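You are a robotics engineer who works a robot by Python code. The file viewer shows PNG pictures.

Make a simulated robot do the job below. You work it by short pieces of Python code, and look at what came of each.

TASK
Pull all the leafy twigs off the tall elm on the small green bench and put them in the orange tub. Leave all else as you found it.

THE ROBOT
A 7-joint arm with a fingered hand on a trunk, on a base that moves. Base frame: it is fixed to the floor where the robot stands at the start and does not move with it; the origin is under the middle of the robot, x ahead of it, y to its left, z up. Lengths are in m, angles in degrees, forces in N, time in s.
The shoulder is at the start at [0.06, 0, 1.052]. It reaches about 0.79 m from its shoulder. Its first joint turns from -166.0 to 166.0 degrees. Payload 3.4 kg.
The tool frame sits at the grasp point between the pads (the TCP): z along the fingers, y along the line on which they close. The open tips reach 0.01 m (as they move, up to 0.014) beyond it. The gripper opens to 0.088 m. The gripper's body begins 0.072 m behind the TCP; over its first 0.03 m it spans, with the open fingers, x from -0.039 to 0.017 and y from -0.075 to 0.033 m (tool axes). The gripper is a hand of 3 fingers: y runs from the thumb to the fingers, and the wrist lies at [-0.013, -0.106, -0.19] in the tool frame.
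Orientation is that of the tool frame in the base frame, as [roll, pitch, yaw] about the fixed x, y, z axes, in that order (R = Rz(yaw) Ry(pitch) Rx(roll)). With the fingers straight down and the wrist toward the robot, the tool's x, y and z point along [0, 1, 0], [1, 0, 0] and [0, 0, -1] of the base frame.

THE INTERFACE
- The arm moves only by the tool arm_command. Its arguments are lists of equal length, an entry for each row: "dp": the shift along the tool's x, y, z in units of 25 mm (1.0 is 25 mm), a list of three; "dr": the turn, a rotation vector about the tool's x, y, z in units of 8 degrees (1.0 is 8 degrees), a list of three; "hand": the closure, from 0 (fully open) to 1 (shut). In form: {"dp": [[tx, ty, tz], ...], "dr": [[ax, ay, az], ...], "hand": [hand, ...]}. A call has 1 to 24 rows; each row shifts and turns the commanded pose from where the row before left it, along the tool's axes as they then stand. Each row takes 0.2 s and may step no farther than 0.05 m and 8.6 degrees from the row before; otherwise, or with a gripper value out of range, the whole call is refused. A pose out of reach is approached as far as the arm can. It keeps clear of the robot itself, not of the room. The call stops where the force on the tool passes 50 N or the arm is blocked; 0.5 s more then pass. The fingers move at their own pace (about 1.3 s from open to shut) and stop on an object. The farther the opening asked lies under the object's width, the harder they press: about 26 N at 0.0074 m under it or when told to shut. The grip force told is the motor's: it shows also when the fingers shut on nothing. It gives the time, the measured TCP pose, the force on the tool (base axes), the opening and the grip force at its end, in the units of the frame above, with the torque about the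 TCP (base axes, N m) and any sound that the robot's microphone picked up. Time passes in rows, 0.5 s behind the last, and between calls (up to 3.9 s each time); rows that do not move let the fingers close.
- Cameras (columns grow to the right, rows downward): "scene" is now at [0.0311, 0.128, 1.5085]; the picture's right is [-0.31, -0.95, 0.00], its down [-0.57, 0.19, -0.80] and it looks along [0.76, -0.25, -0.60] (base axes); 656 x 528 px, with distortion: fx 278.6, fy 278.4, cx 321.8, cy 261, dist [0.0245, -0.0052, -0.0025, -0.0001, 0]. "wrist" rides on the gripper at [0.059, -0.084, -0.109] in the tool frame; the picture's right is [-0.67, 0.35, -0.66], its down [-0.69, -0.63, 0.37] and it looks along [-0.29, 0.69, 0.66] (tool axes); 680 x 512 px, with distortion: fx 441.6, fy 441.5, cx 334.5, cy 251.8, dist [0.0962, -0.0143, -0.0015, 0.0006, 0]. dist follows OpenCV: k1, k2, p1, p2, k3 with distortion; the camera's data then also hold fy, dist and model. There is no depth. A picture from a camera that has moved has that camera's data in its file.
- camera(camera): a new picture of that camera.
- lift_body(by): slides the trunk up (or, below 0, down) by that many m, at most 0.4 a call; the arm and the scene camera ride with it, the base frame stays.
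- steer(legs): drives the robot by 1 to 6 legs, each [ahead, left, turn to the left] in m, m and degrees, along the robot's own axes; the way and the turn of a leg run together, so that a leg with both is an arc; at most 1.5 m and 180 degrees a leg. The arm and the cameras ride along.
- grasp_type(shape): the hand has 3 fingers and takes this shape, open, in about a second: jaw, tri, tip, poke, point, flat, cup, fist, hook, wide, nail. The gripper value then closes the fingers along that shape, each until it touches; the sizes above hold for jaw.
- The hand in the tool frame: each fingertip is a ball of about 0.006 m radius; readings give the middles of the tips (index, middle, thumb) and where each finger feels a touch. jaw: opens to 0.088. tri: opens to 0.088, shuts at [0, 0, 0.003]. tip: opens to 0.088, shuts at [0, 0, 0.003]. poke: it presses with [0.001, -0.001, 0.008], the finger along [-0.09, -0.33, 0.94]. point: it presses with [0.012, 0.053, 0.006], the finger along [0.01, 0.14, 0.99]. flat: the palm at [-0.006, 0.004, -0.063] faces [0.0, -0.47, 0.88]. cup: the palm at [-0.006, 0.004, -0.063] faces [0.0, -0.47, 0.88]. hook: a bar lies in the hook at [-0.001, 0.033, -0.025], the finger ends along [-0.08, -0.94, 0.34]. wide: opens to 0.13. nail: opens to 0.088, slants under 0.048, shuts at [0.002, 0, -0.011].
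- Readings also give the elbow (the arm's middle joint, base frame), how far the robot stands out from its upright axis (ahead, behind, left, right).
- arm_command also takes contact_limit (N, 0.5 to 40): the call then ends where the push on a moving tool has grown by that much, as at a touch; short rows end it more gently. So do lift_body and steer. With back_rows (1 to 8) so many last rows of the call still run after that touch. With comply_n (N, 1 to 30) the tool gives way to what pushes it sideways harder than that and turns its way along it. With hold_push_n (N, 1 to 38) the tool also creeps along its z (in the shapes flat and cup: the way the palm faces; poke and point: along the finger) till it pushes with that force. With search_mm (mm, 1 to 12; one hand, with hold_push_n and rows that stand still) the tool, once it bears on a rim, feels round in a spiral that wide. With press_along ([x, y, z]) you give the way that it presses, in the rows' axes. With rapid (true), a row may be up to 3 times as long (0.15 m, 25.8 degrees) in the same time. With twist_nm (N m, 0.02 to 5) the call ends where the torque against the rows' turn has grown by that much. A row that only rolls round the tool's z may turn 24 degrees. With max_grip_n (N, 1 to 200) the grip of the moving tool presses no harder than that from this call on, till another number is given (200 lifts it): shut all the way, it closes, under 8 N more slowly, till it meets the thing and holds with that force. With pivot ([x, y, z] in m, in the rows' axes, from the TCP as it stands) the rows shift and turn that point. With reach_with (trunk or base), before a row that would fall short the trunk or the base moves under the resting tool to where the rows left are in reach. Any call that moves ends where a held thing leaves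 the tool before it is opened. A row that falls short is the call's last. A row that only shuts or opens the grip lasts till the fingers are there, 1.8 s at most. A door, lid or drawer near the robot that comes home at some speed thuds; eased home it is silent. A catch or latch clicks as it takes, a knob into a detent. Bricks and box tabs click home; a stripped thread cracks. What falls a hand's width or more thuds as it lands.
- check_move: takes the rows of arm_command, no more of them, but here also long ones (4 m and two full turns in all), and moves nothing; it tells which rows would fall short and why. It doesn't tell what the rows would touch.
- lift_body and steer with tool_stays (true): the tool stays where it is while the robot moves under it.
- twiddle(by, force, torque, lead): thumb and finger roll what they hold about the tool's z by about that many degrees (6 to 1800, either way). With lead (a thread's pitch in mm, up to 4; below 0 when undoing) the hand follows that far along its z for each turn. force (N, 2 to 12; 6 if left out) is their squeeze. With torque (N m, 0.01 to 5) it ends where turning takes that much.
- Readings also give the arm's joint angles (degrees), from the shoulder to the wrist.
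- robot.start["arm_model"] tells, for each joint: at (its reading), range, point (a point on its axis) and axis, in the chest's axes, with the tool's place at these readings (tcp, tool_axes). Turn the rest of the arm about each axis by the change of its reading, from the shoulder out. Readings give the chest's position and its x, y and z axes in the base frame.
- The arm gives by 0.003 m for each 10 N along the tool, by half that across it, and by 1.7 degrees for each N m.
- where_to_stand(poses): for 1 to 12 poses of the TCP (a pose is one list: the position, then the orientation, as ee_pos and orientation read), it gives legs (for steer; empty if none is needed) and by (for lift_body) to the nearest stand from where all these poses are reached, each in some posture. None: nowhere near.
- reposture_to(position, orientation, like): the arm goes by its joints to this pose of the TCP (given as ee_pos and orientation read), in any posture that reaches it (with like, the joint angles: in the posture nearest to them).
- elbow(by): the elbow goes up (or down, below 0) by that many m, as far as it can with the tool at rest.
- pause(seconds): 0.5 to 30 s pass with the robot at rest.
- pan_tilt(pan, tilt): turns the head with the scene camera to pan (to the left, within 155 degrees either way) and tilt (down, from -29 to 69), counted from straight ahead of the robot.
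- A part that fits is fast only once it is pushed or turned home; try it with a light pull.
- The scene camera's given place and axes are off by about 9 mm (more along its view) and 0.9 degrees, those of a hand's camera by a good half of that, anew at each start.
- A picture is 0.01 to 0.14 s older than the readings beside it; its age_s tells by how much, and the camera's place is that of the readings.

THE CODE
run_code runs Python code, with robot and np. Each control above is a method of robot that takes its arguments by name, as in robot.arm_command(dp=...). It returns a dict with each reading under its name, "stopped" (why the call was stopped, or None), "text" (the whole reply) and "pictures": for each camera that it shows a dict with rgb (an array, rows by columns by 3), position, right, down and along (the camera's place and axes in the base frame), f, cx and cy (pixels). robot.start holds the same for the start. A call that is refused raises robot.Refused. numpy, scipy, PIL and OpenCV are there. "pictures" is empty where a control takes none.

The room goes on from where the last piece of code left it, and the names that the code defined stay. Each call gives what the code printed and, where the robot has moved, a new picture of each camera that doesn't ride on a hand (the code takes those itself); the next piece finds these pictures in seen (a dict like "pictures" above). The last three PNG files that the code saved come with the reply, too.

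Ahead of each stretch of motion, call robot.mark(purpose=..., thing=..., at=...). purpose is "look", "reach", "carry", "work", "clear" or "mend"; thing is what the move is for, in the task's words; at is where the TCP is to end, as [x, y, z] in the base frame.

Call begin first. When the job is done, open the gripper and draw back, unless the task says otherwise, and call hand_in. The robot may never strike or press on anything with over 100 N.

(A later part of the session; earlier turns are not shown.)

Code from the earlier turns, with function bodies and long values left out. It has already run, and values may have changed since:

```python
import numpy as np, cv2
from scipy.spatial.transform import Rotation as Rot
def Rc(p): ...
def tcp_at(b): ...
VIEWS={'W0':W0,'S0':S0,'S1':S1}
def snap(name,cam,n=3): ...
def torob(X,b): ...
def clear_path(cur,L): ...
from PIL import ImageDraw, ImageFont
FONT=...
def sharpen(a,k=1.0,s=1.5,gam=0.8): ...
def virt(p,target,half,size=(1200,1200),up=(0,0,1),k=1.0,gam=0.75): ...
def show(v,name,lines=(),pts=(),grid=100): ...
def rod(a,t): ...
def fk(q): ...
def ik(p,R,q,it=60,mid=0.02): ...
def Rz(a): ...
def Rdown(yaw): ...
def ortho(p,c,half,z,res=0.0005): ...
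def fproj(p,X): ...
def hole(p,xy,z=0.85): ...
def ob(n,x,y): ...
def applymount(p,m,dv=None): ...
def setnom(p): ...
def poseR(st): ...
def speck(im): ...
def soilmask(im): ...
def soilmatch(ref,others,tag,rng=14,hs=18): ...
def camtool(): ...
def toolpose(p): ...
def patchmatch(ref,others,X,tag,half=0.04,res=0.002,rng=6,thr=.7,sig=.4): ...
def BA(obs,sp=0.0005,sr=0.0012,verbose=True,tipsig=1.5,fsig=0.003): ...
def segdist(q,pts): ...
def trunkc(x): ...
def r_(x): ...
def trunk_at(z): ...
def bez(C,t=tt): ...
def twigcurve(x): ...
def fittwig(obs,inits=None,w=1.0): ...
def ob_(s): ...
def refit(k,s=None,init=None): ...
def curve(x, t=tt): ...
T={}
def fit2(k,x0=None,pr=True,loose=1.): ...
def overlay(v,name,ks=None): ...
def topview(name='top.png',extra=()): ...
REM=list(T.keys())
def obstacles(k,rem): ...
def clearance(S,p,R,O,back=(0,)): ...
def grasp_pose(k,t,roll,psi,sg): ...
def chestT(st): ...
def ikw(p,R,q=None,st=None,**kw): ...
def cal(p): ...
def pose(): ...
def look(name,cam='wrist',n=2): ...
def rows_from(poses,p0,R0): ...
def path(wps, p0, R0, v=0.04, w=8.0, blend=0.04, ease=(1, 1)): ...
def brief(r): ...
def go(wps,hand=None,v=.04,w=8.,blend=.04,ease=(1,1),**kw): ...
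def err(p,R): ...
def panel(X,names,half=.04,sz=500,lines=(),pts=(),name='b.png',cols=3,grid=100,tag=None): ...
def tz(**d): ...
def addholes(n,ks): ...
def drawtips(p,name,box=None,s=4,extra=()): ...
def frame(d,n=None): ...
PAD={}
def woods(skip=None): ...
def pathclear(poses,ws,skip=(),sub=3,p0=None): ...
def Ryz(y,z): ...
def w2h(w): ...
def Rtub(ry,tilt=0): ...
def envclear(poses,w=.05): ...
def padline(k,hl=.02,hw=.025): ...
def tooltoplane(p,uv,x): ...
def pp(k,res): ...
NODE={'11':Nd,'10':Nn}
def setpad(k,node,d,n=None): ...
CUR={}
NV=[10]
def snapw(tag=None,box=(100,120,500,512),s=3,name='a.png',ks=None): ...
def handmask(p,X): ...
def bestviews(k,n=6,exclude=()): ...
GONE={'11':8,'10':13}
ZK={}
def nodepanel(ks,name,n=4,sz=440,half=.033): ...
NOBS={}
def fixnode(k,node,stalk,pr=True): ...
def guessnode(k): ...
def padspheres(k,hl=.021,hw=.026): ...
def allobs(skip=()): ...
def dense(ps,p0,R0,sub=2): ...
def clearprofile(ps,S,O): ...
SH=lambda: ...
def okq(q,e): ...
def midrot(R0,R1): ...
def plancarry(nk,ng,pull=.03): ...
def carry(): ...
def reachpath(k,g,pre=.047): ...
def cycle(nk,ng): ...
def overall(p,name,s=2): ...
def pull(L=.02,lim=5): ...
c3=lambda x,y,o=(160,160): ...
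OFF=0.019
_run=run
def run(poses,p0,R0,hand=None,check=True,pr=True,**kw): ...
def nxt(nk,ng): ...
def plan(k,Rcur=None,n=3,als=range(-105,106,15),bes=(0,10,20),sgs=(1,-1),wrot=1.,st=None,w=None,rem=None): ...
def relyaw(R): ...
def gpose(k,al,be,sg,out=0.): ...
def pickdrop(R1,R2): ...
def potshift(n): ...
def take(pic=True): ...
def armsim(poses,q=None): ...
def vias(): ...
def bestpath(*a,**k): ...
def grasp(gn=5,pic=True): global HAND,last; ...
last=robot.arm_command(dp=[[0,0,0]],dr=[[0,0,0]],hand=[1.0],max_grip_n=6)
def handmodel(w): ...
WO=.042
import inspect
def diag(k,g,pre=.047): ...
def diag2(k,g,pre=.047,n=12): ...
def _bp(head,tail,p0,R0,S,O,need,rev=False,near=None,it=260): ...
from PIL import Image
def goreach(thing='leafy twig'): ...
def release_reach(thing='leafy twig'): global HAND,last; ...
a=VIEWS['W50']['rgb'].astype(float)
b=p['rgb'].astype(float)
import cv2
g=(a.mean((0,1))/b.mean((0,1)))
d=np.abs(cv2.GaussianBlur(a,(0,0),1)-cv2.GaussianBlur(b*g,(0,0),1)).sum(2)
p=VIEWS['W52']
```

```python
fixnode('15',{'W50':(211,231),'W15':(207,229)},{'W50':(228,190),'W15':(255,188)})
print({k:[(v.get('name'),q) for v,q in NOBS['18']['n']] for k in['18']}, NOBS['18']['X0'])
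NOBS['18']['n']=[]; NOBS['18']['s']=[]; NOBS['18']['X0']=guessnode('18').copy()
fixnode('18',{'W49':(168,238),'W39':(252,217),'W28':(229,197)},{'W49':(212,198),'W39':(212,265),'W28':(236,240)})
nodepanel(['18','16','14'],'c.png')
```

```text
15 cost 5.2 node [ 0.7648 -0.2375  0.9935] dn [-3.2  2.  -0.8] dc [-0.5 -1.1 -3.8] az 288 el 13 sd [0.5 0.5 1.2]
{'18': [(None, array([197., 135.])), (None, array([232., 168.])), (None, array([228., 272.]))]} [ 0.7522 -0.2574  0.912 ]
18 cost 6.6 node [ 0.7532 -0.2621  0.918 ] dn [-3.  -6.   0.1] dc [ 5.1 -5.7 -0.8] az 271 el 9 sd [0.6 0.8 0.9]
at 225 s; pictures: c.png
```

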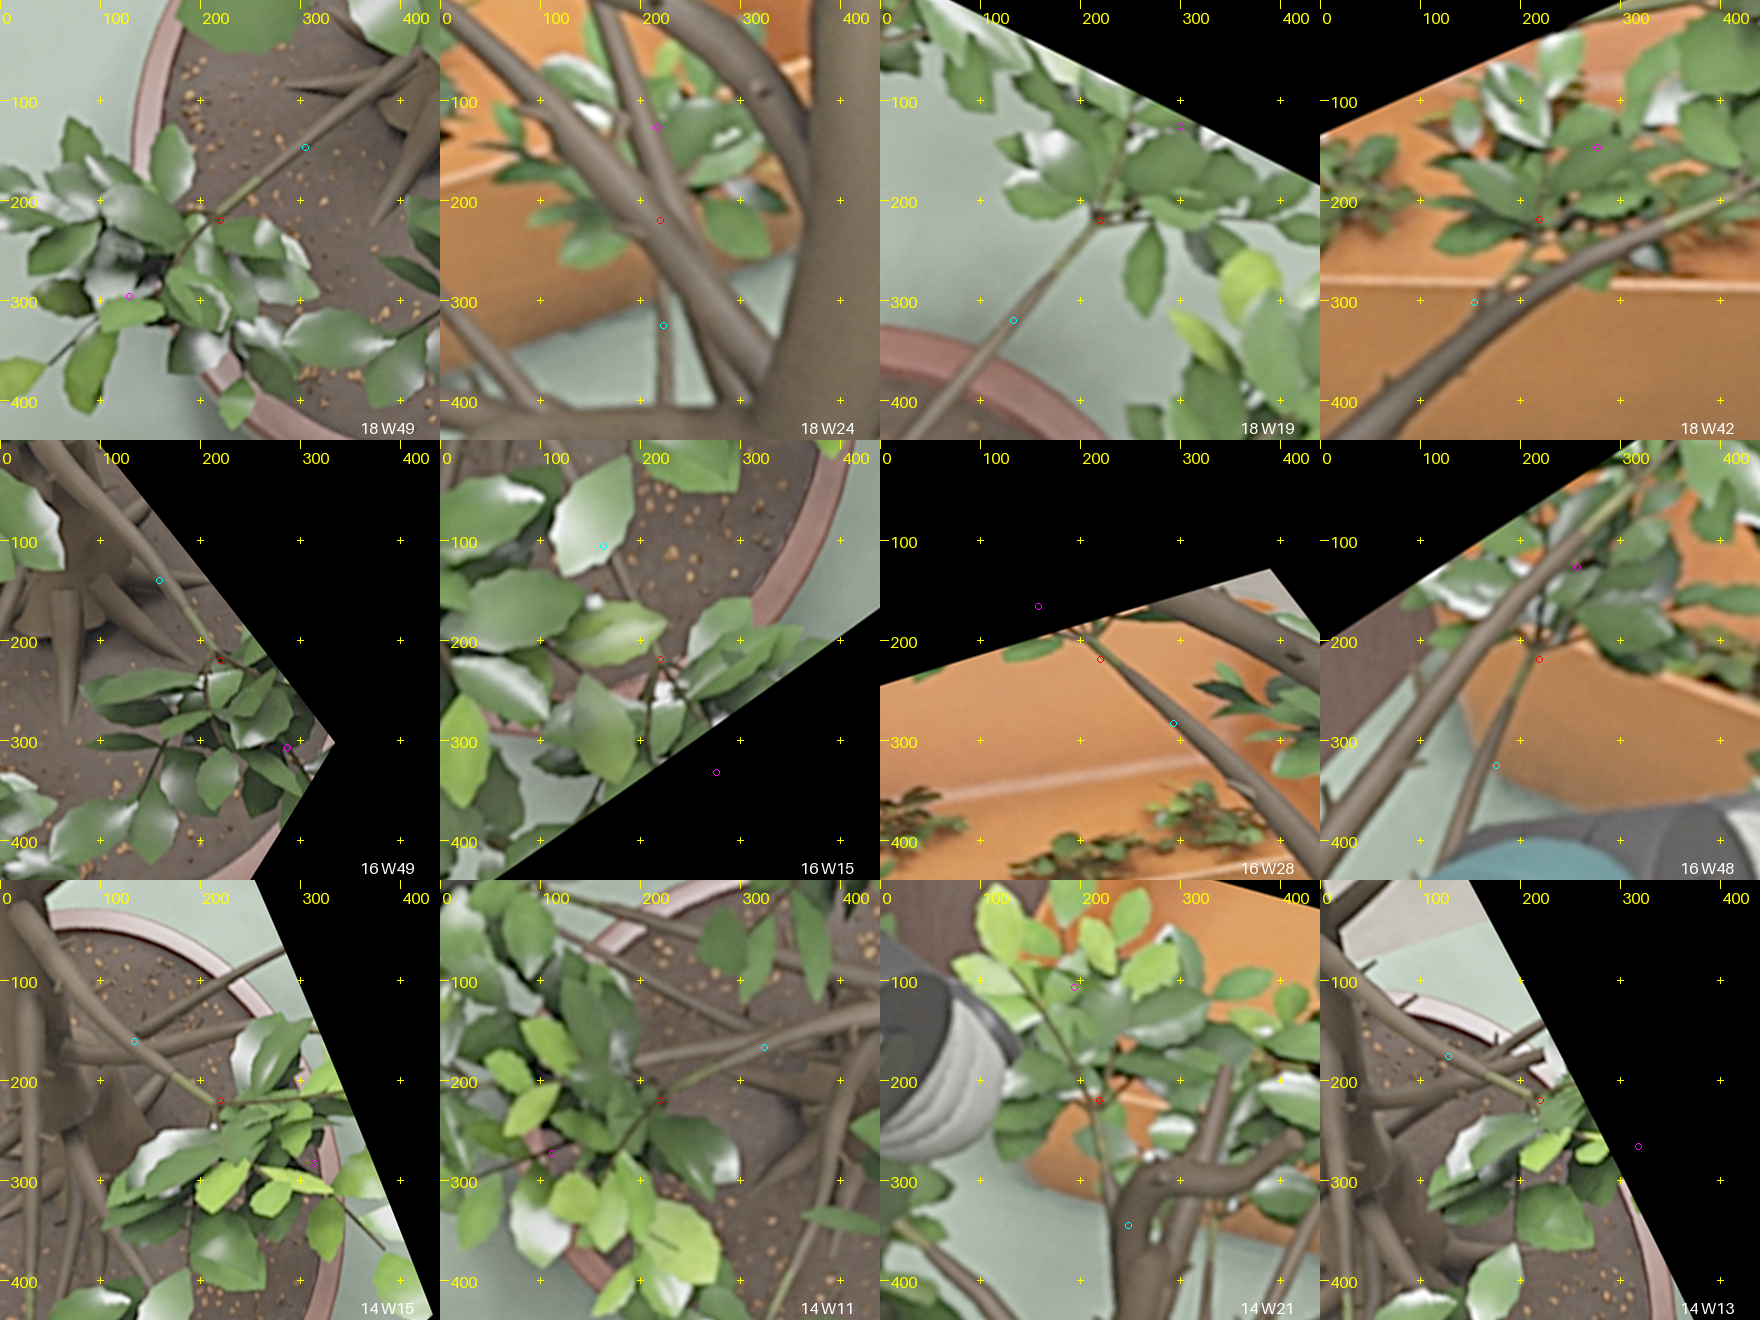

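```python
fixnode('16',{'W49':(212,218),'W15':(220,222),'W28':(208,198),'W48':(218,198)},{'W49':(188,175),'W28':(250,232),'W48':(200,245)})
pp('15',plan('15',pose()[1],n=3,wrot=.3,als=range(-90,91,10),bes=(0,5,10,20)))
g=(10,5,1); pg,Rg,a=gpose('15',*g); p0,R0=pose(); a17=CUR['a']
wps=[(p0+a17*.05,R0,.03),(pg+a*.075,Rg,.03),(pg+a*.047,Rg)]
ps=path(wps,p0,R0,v=.03); print(len(ps),np.round(clearprofile(ps,handmodel(WO),allobs())*1e3),armsim(ps),envclear(ps,WO))
```

```text
16 cost 5.7 node [ 0.7955 -0.2428  0.9403] dn [-3.8  4.6  2.7] dc [ 0.5 -0.3  4.6] az 308 el 16 sd [0.4 0.5 0.7]
15 c -6.1 al 0 be 20 sg 1 clear 0.014 yaw 77 flange 28 rot 18 [-10.  41.   6.  71. -22.  79. -56.]
15 c -4.9 al 10 be 20 sg 1 clear 0.012 yaw 83 flange 28 rot 20 [-11.  36.   6.  80. -25.  71. -61.]
15 c -4.0 al 10 be 10 sg 1 clear 0.009 yaw 81 flange 38 rot 17 [-16.  40.   4.  77. -32.  77. -55.]
8 [20. 17. 18. 15. 23. 39. 35. 28.] {'arm_tree': 6, 'arm_wall': 183, 'ikerr': np.float64(0.1097), 'j4': (10, 27), 'j6': (109, 114), 'j7': 144, 'lean': 75} {'wall': 80, 'rim': 147, 'floor': 168}
at 225 s; pictures: none, as the robot has not moved
```

```python
TA=np.array(robot.start['arm_model']['tool_axes'])
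for cand in (TA,TA.T):
    R0=cand; c_,A_=chestT(last); t_,R_,_,_=fk(np.radians(last['joint angles'])); e_=np.degrees(Rot.from_matrix((A_@R_).T@pose()[1]).magnitude()); print(e_,(A_@t_+c_-pose()[0]).round(4))
    if e_<2: good=cand
U_,_,Vt_=np.linalg.svd(good); R0=U_@Vt_
def hop(k,g,back=.05,pre=.047):
    pg,Rg,a=gpose(k,*g); p0,Rs=pose()
    ps=path([(p0+CUR['a']*back,Rs,.03),(pg+a*.075,Rg,.03),(pg+a*pre,Rg)],p0,Rs,v=.03)
    print(len(ps),np.round(clearprofile(ps,handmodel(WO),allobs())*1e3),armsim(ps),envclear(ps,WO)); return dict(k=k,g=g,pg=pg,Rg=Rg,a=a,ps=ps,p0=p0,R0=Rs)
pp('15',plan('15',pose()[1],n=5,wrot=.3,als=range(-90,91,10),bes=(0,5,10,15,20)))
H=hop('15',(0,15,1))
```

```text
0.08744618833543572 [-0.0009  0.0013 -0.001 ]
0.13790313947605654 [-0.0009  0.0013 -0.001 ]
15 c -6.1 al 0 be 20 sg 1 clear 0.014 yaw 77 flange 28 rot 18 [-10.  41.   6.  71. -22.  79. -56.]
15 c -5.7 al 0 be 15 sg 1 clear 0.012 yaw 77 flange 33 rot 16 [-13.  43.   5.  69. -25.  82. -54.]
15 c -4.9 al 10 be 20 sg 1 clear 0.012 yaw 83 flange 28 rot 20 [-11.  36.   6.  80. -25.  71. -61.]
15 c -4.6 al 10 be 15 sg 1 clear 0.010 yaw 83 flange 33 rot 18 [-14.  38.   5.  78. -29.  74. -58.]
15 c -4.0 al 10 be 10 sg 1 clear 0.009 yaw 81 flange 38 rot 17 [-16.  40.   4.  77. -32.  77. -55.]
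8 [20. 17. 20. 17. 24. 37. 31. 24.] {'arm_tree': 94, 'arm_wall': 53, 'ikerr': np.float64(0.0002), 'j4': (47, 65), 'j6': (77, 98), 'j7': 45, 'lean': 57} {'wall': 113, 'rim': 147, 'floor': 168}
at 225 s; pictures: none, as the robot has not moved
```

```python
for k in('18','16','14','12','9'): pp(k,plan(k,pose()[1],n=2,wrot=.1,als=range(-90,91,10),bes=(0,5,10,15,20)))
print('without 18'); pp('15',plan('15',pose()[1],n=2,wrot=.1,als=range(-90,91,10),bes=(0,5,10,15,20),rem=[k for k in REM if k!='18']))
print('without 16'); pp('15',plan('15',pose()[1],n=2,wrot=.1,als=range(-90,91,10),bes=(0,5,10,15,20),rem=[k for k in REM if k!='16']))
print('without 14'); pp('15',plan('15',pose()[1],n=2,wrot=.1,als=range(-90,91,10),bes=(0,5,10,15,20),rem=[k for k in REM if k!='14']))
```

```text
18 c -7.4 al 30 be 5 sg 1 clear 0.022 yaw 71 flange 48 rot 19 [-22.  58.   1.  66. -40.  75. -48.]
18 c -7.2 al 30 be 10 sg 1 clear 0.023 yaw 76 flange 43 rot 17 [-21.  55.   1.  69. -37.  72. -50.]
16 c -8.1 al 10 be 0 sg 1 clear 0.014 yaw 97 flange 45 rot 32 [-24.  35.   4. 100. -46.  60. -50.]
16 c -7.9 al 20 be 0 sg 1 clear 0.014 yaw 97 flange 45 rot 40 [-23.  30.   5. 109. -55.  52. -48.]
14 c -8.6 al 0 be 5 sg 1 clear 0.017 yaw 116 flange 36 rot 42 [-11.  14.   9. 111. -36.  58. -76.]
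14 c -8.5 al 10 be 5 sg 1 clear 0.015 yaw 118 flange 36 rot 50 [ -7.   8.  12. 119. -38.  48. -81.]
12 c -7.5 al -20 be 5 sg 1 clear 0.018 yaw 141 flange 49 rot 55 [ -9.   9.  16. 135. -63.  49. -56.]
12 c -7.3 al -20 be 10 sg 1 clear 0.018 yaw 138 flange 44 rot 55 [ -7.   7.  15. 133. -56.  46. -65.]
 9 c -9.2 al -10 be 0 sg 1 clear 0.021 yaw 164 flange 23 rot 84 [   9.   -3.   10.  119.  -13.   56. -150.]
 9 c -9.1 al -10 be 5 sg 1 clear 0.023 yaw 162 flange 19 rot 86 [  10.    0.   10.  114.  -10.   61. -152.]
without 18
15 c -6.1 al 0 be 20 sg 1 clear 0.014 yaw 77 flange 28 rot 18 [-10.  41.   6.  71. -22.  79. -56.]
15 c -5.7 al 0 be 15 sg 1 clear 0.012 yaw 77 flange 33 rot 16 [-13.  43.   5.  69. -25.  82. -54.]
without 16
15 c -8.1 al 10 be 5 sg 1 clear 0.019 yaw 80 flange 43 rot 17 [-18.  42.   3.  75. -35.  79. -53.]
15 c -7.9 al 20 be 5 sg 1 clear 0.019 yaw 83 flange 44 rot 23 [-19.  36.   3.  86. -40.  71. -55.]
without 14
15 c -6.1 al 0 be 20 sg 1 clear 0.014 yaw 77 flange 28 rot 18 [-10.  41.   6.  71. -22.  79. -56.]
15 c -5.7 al 0 be 15 sg 1 clear 0.012 yaw 77 flange 33 rot 16 [-13.  43.   5.  69. -25.  82. -54.]
at 225 s; pictures: none, as the robot has not moved
```

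```python
H=hop('18',(30,10,1),back=.045)
cp=clearprofile(dense(H['ps'],H['p0'],H['R0']),handmodel(WO),allobs()); print(cp.min())
if cp.min()>.012:
    CUR.update(H); robot.mark(purpose='reach',thing='leafy twig',at=CUR['pg'].tolist())
    r=run(CUR['ps'],CUR['p0'],CUR['R0'],hand=w2h(WO))
    if r:
        print(err(*CUR['ps'][-1])); pv=snapw(); Image.fromarray(pv['rgb'].astype('uint8')).resize((1360,1024),Image.LANCZOS).save('b.png')
```

```text
8 [20. 17. 14. 11. 22. 41. 33. 26.] {'arm_tree': 94, 'arm_wall': 7, 'ikerr': np.float64(0.0002), 'j4': (55, 65), 'j6': (77, 89), 'j7': 42, 'lean': 58} {'wall': 67, 'rim': 75, 'floor': 128}
0.010710654502277601
at 225 s; pictures: none, as the robot has not moved
```

```python
H=hop('18',(30,10,1),back=.07)
cp=clearprofile(dense(H['ps'],H['p0'],H['R0']),handmodel(WO),allobs()); print(cp.min())
if cp.min()>.012:
    CUR.update(H); robot.mark(purpose='reach',thing='leafy twig',at=CUR['pg'].tolist())
    r=run(CUR['ps'],CUR['p0'],CUR['R0'],hand=w2h(WO))
    if r:
        print(err(*CUR['ps'][-1])); pv=snapw(); Image.fromarray(pv['rgb'].astype('uint8')).resize((1360,1024),Image.LANCZOS).save('b.png')
```

```text
8 [20. 17. 24. 25. 28. 43. 33. 26.] {'arm_tree': 94, 'arm_wall': 6, 'ikerr': np.float64(0.0), 'j4': (52, 65), 'j6': (77, 89), 'j7': 42, 'lean': 58} {'wall': 66, 'rim': 75, 'floor': 128}
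0.01706044777723
{'t': 227.1, 'ee_pos': [0.7843, -0.3223, 0.9284], 'orientation': [-107.8, 4.6, 29.9], 'wrist_force': [-0.2, 1.0, 0.7], 'torque': [0.0, 0.02, 0.0], 'grip_width': 0.0416, 'grasp_force': 0.0, 'fingertips': [[0.0052, 0.0279, 0.0033], [-0.0091, 0.0286, 0.0029], [-0.0005, -0.0283, 0.0031]], 'joint angles': [-11.2, 61.5, 28.0, 60.8, -56.7, 85.3, -41.1], 'elbow': [0.976, -0.1826, 1.2014], "joints allow a turn about the tool's z of": [160.0, -20.0]}
(array([ 2.6, -1.9, -2.4]), array([-0. ,  0.4,  0.3]))
view W53
at 227 s; pictures: scene, a.png, b.png
```

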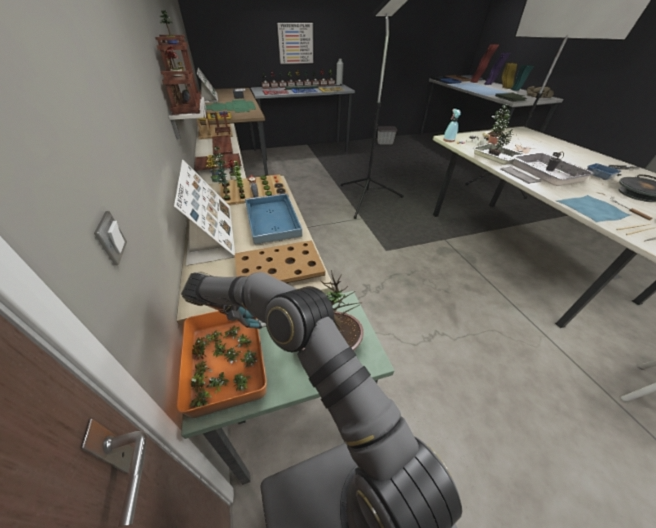

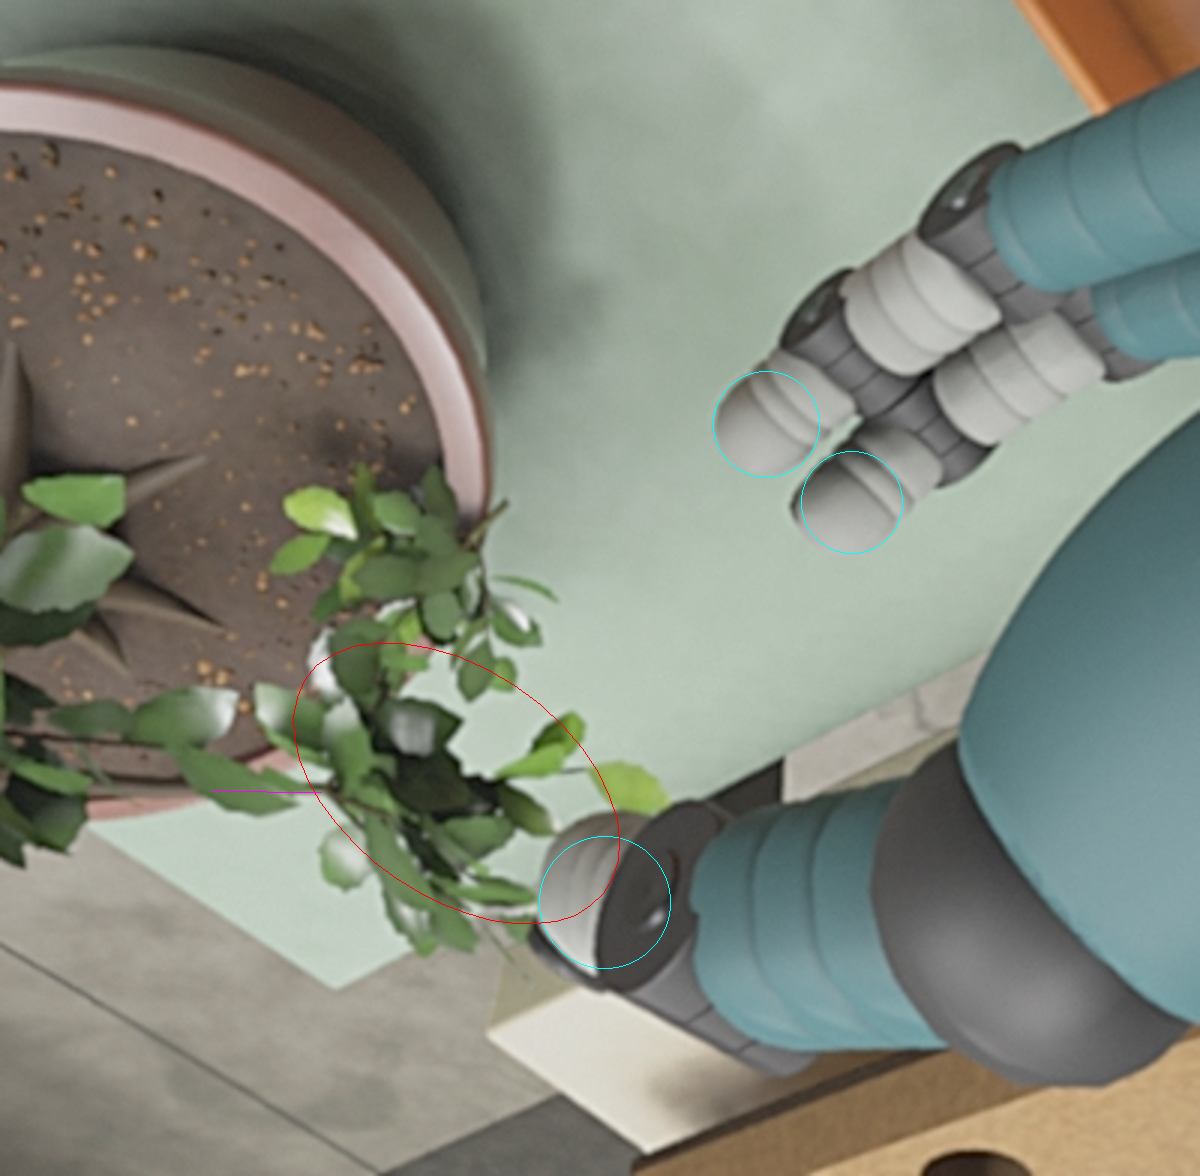

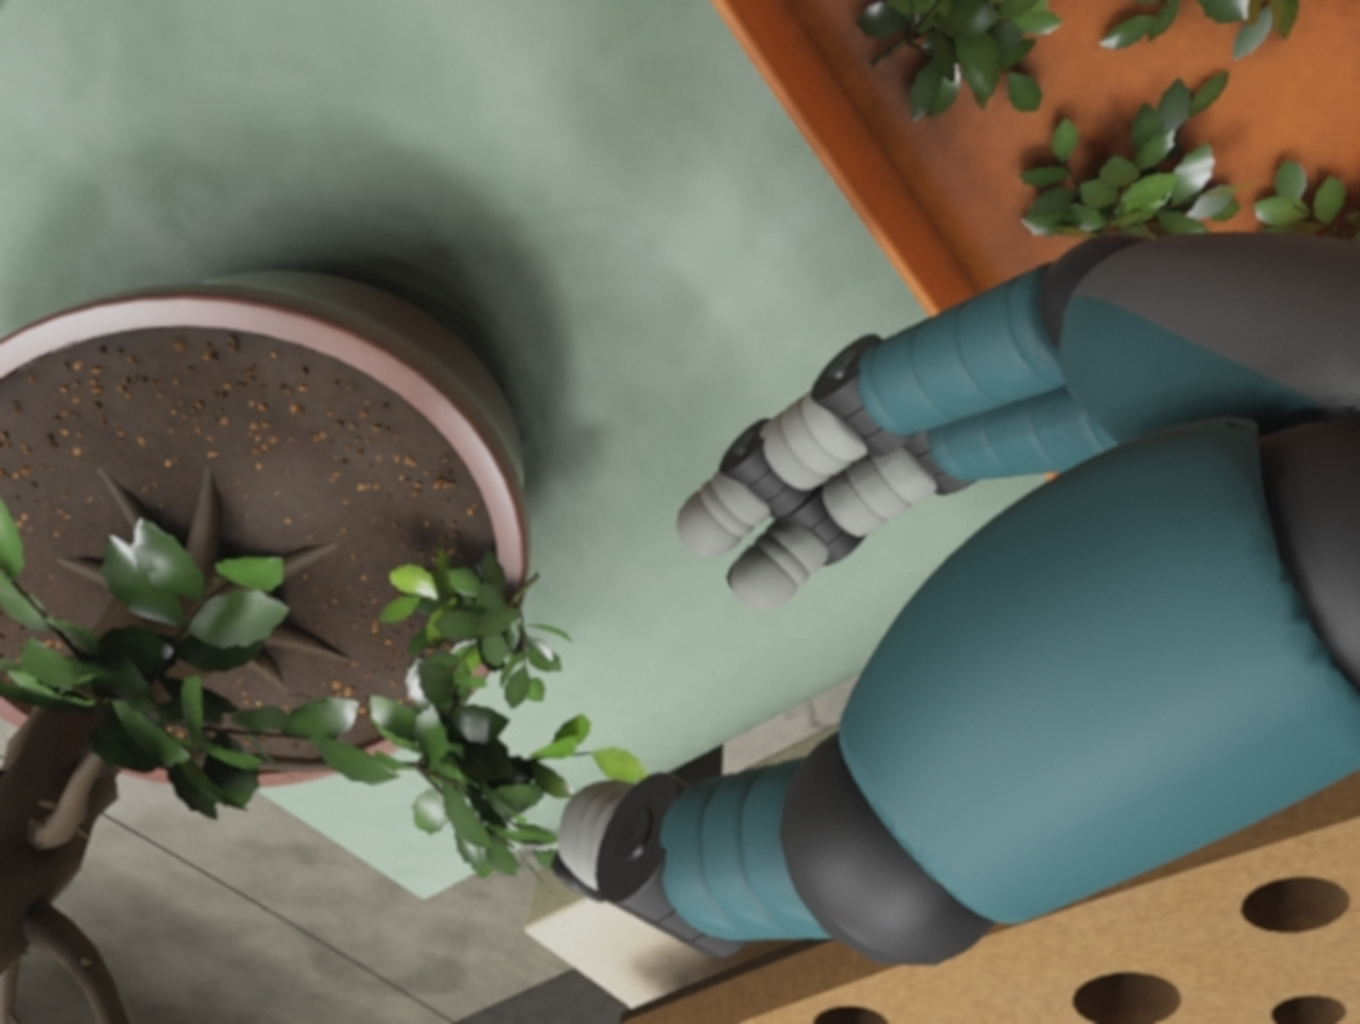

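```python
def corepanel(k,names,name,sz=600,half=.035):
    ims=[]; ZK.setdefault(k,{})
    for nm in names:
        c,Fr=PAD[k]; v=virt(VIEWS[nm],c,half,size=(sz,sz),k=1.2,gam=.75); v['R']=Rc(v); ZK[k][nm]=v
        pts=[('',NODE[k]+Fr[:,0]*t,col) for t,col in((0,'red'),(.01,'cyan'),(.019,'magenta'),(.03,'cyan'),(.04,'cyan'))]
        im=show(v,None,[],pts,grid=100); dr_=ImageDraw.Draw(im); dr_.line([tuple(q) for q in fproj(v,padline(k))],fill='red'); dr_.text((sz-80,sz-22),k+' '+nm,fill='white',font=FONT); ims.append(np.array(im))
    Image.fromarray(np.hstack(ims)).save(name)
corepanel('18',['W53','W49','W19'],'a.png'); corepanel('17',['W50','W15','W19'],'b.png'); corepanel('7',['W46','W39','W19'],'c.png')
```

```text
at 227 s; pictures: a.png, b.png, c.png
```

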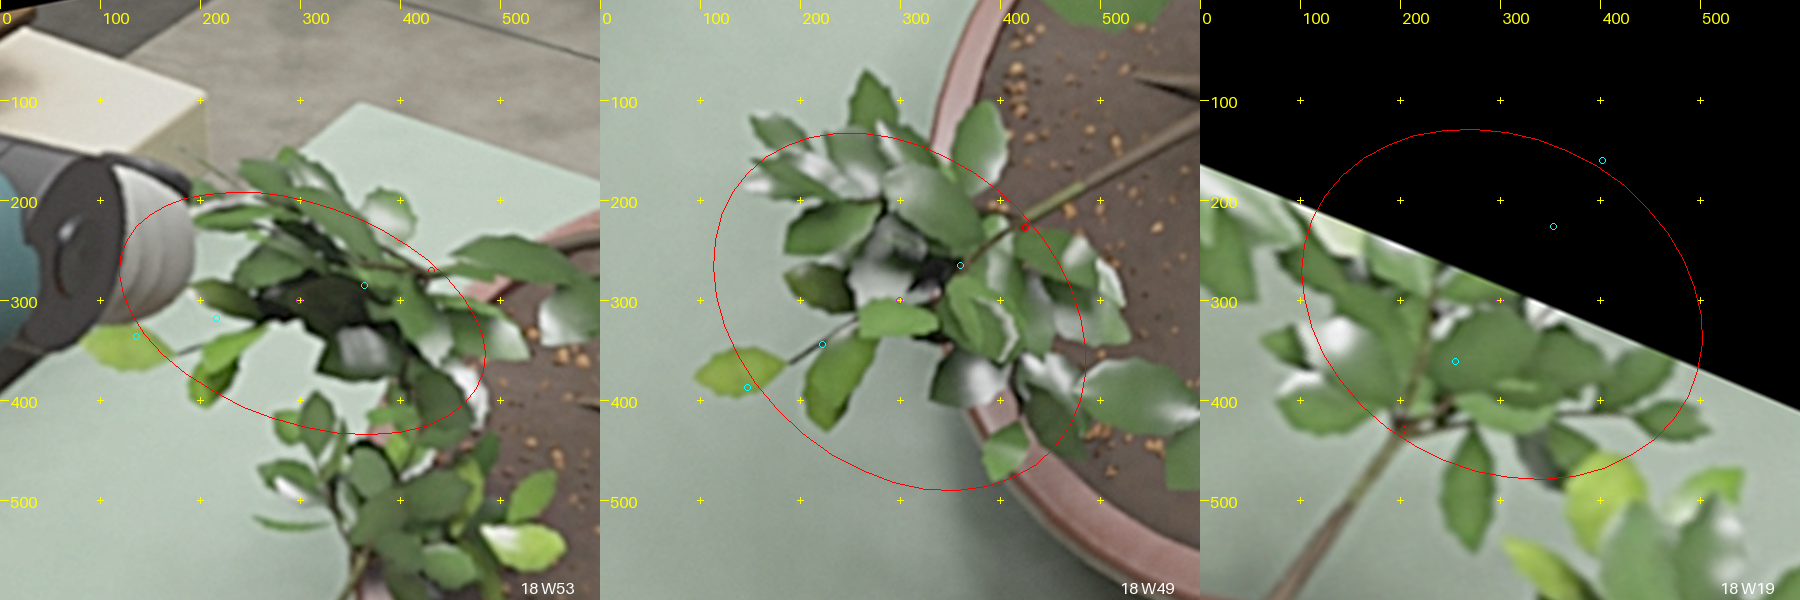

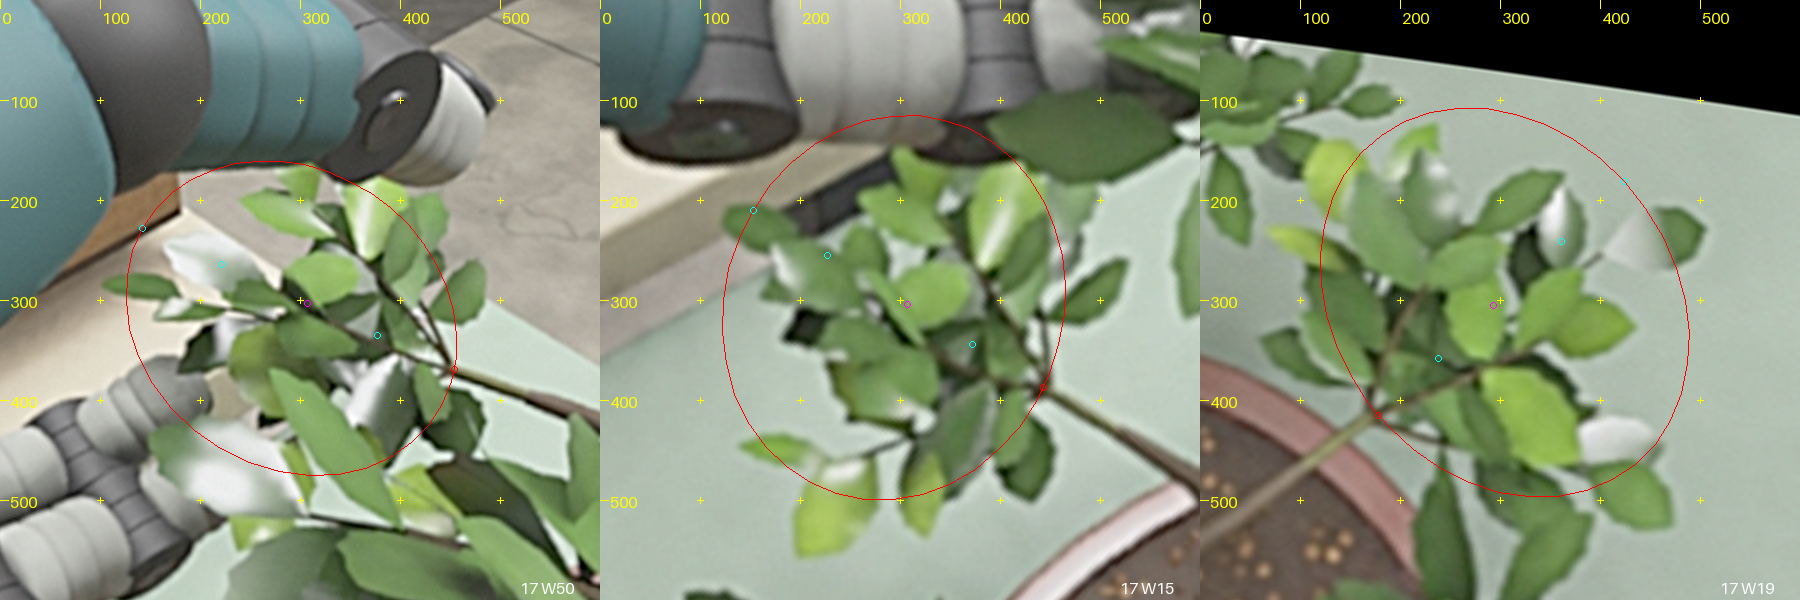

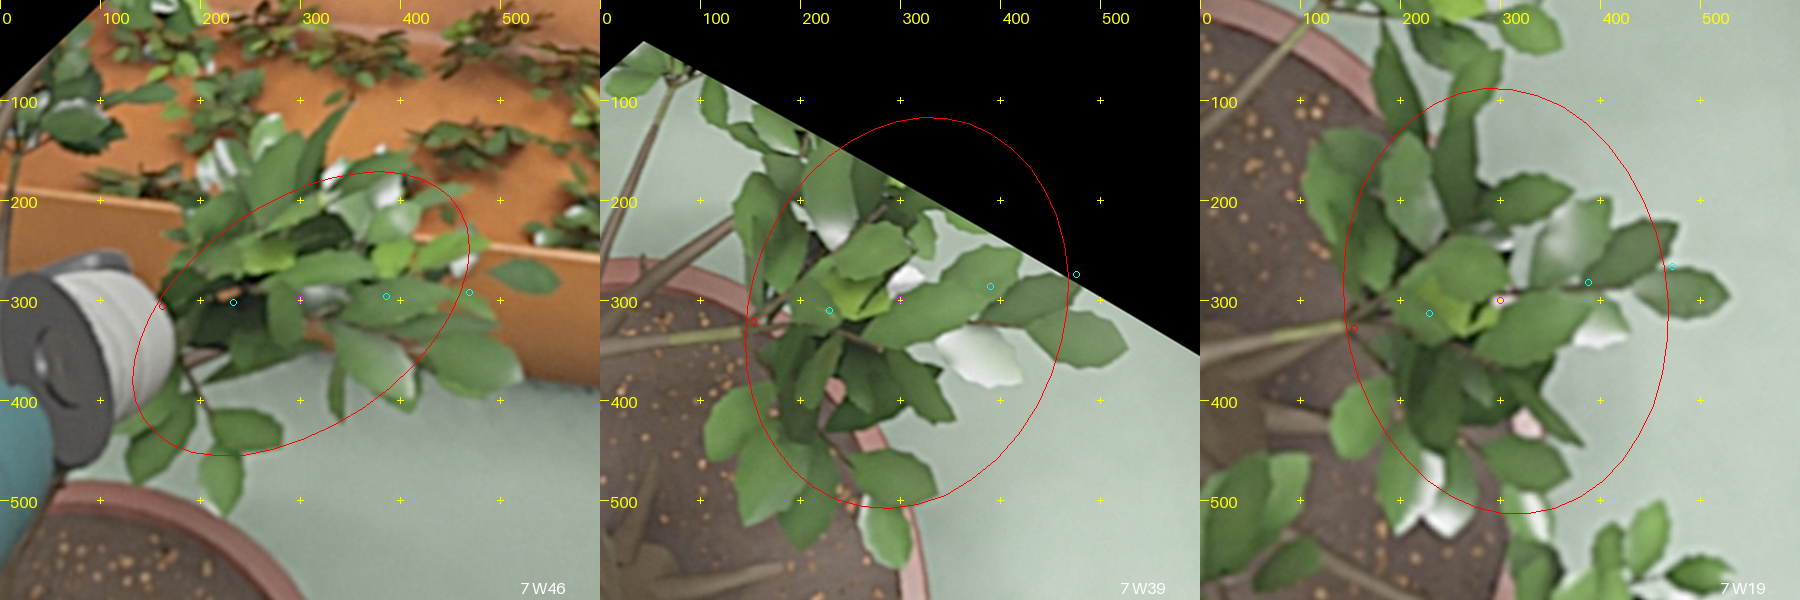

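```python
PAD['18'][0]=NODE['18']+PAD['18'][1][:,0]*.0152
pg_,Rg_,a_=gpose('18',*CUR['g']); print(clearprofile([(pg_+a_*t,Rg_) for t in(0,.015,.03)],handmodel(WO),allobs(('18',))))
ok=take(); print(ok,REM)
```

```text
[0.0212 0.0205 0.0221]
(array([-1.4, -0.2,  2.5]), array([-0.2, -0.1,  0.3])) {'t': 229.8, 'stopped': None, 'touch': None, 'heard': None, 'wrist_force': [-0.5, -0.4, -0.2]}
view W54
{'t': 231.7, 'stopped': None, 'grip_width': 0.0145, 'grasp_force': 5.9, 'fingertips': [[0.005, 0.012, 0.0037], [-0.0091, 0.0123, 0.0027], [0.0009, -0.0141, 0.0022]], 'touch': [[0.0048, 0.0079, 0.0022], [-0.0088, 0.0074, 0.0014], [0.0001, -0.0097, 0.0023]], 'heard': None, 'mean force': [0.03, 0.36, 0.04], 'torque': [-0.01, -0.01, 0.0]}
view W55
{'t': 232.8, 'stopped': None, 'grip_width': 0.0142, 'grasp_force': 5.5, 'touch': [[0.0059, 0.0074, 0.0018], [-0.0083, 0.0073, 0.0031], [0.0005, -0.0099, 0.0019]], 'heard': 'pop', 'wrist_force': [0.8, -1.3, 0.3]} moved 16.8
True ['9', '12', '14', '15', '16']
at 233 s; pictures: scene, a.png, b.png
```

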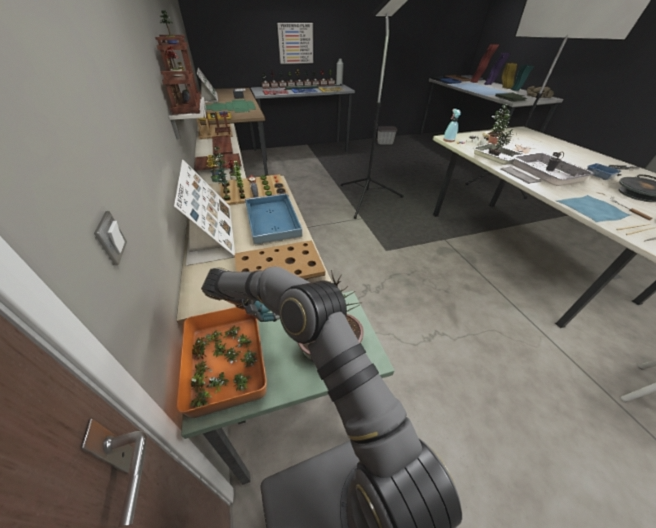

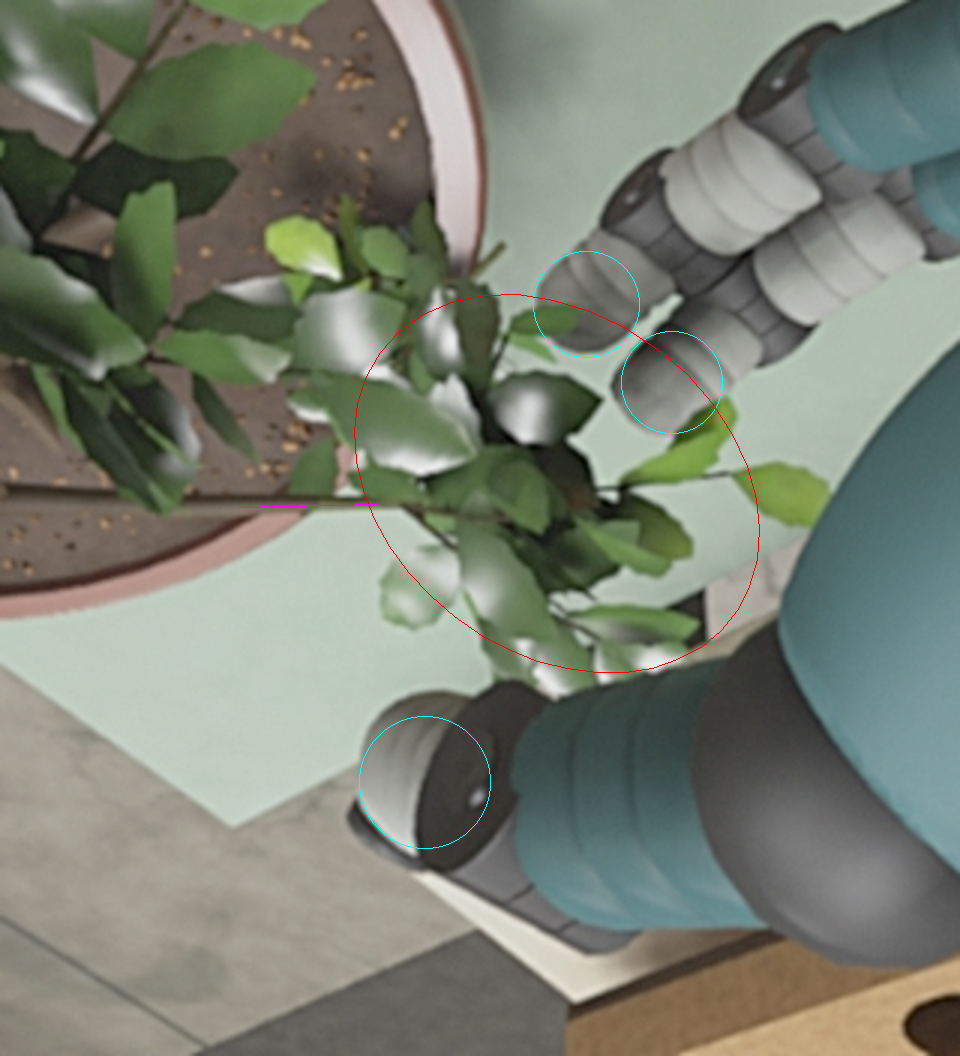

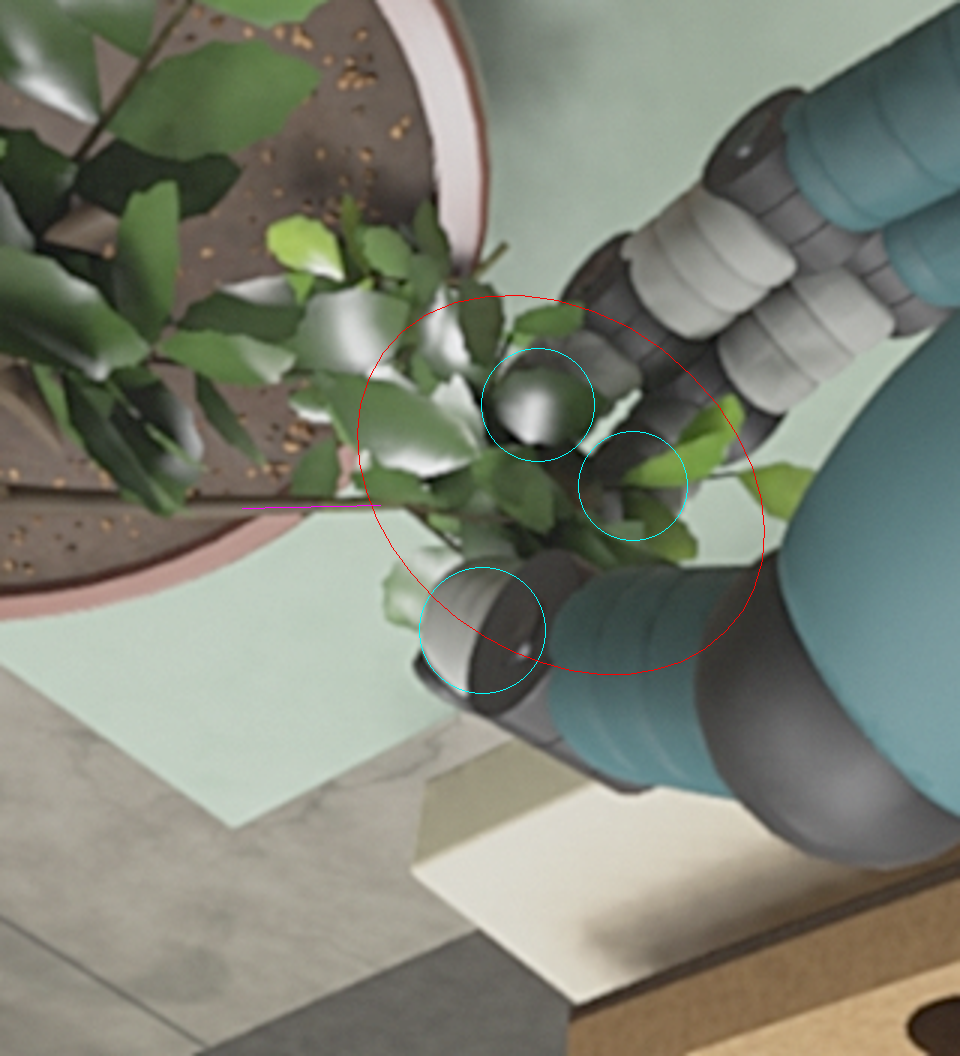

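```python
def centerviews(k,n=3):
    X=PAD[k][0]; c=[]
    for nm,p_ in VIEWS.items():
        if nm[0]!='W': continue
        if (X-p_['position'])@p_['along']<.03: continue
        uv=fproj(p_,padline(k)); inside=((uv[:,0]>0)&(uv[:,0]<680)&(uv[:,1]>0)&(uv[:,1]<512)).mean(); D=np.linalg.norm(X-p_['position'])
        if inside<.8 or handmask(p_,X): continue
        d_=(X-p_['position'])/D; occ=0
        for j in T:
            if j!=k and GONE.get(j,1e9)>int(nm[1:]):
                w_=PAD[j][0]-p_['position']; t=w_@d_
                if 0<t<D-.01 and np.linalg.norm(w_-t*d_)<.03: occ+=1
        c.append((D*(1+1.5*occ)/inside**2,nm,d_))
    out=[]
    while c and len(out)<n:
        c.sort(key=lambda a:a[0]*(1+2.5*max([np.exp(-(np.degrees(np.arccos(np.clip(a[2]@o[2],-1,1)))/18)**2) for o in out] or [0]))); out.append(c.pop(0))
    return [o[1] for o in out]
for k,nm in(('16','a.png'),('15','b.png'),('14','c.png')): corepanel(k,centerviews(k),nm)
```

```text
at 233 s; pictures: a.png, b.png, c.png
```

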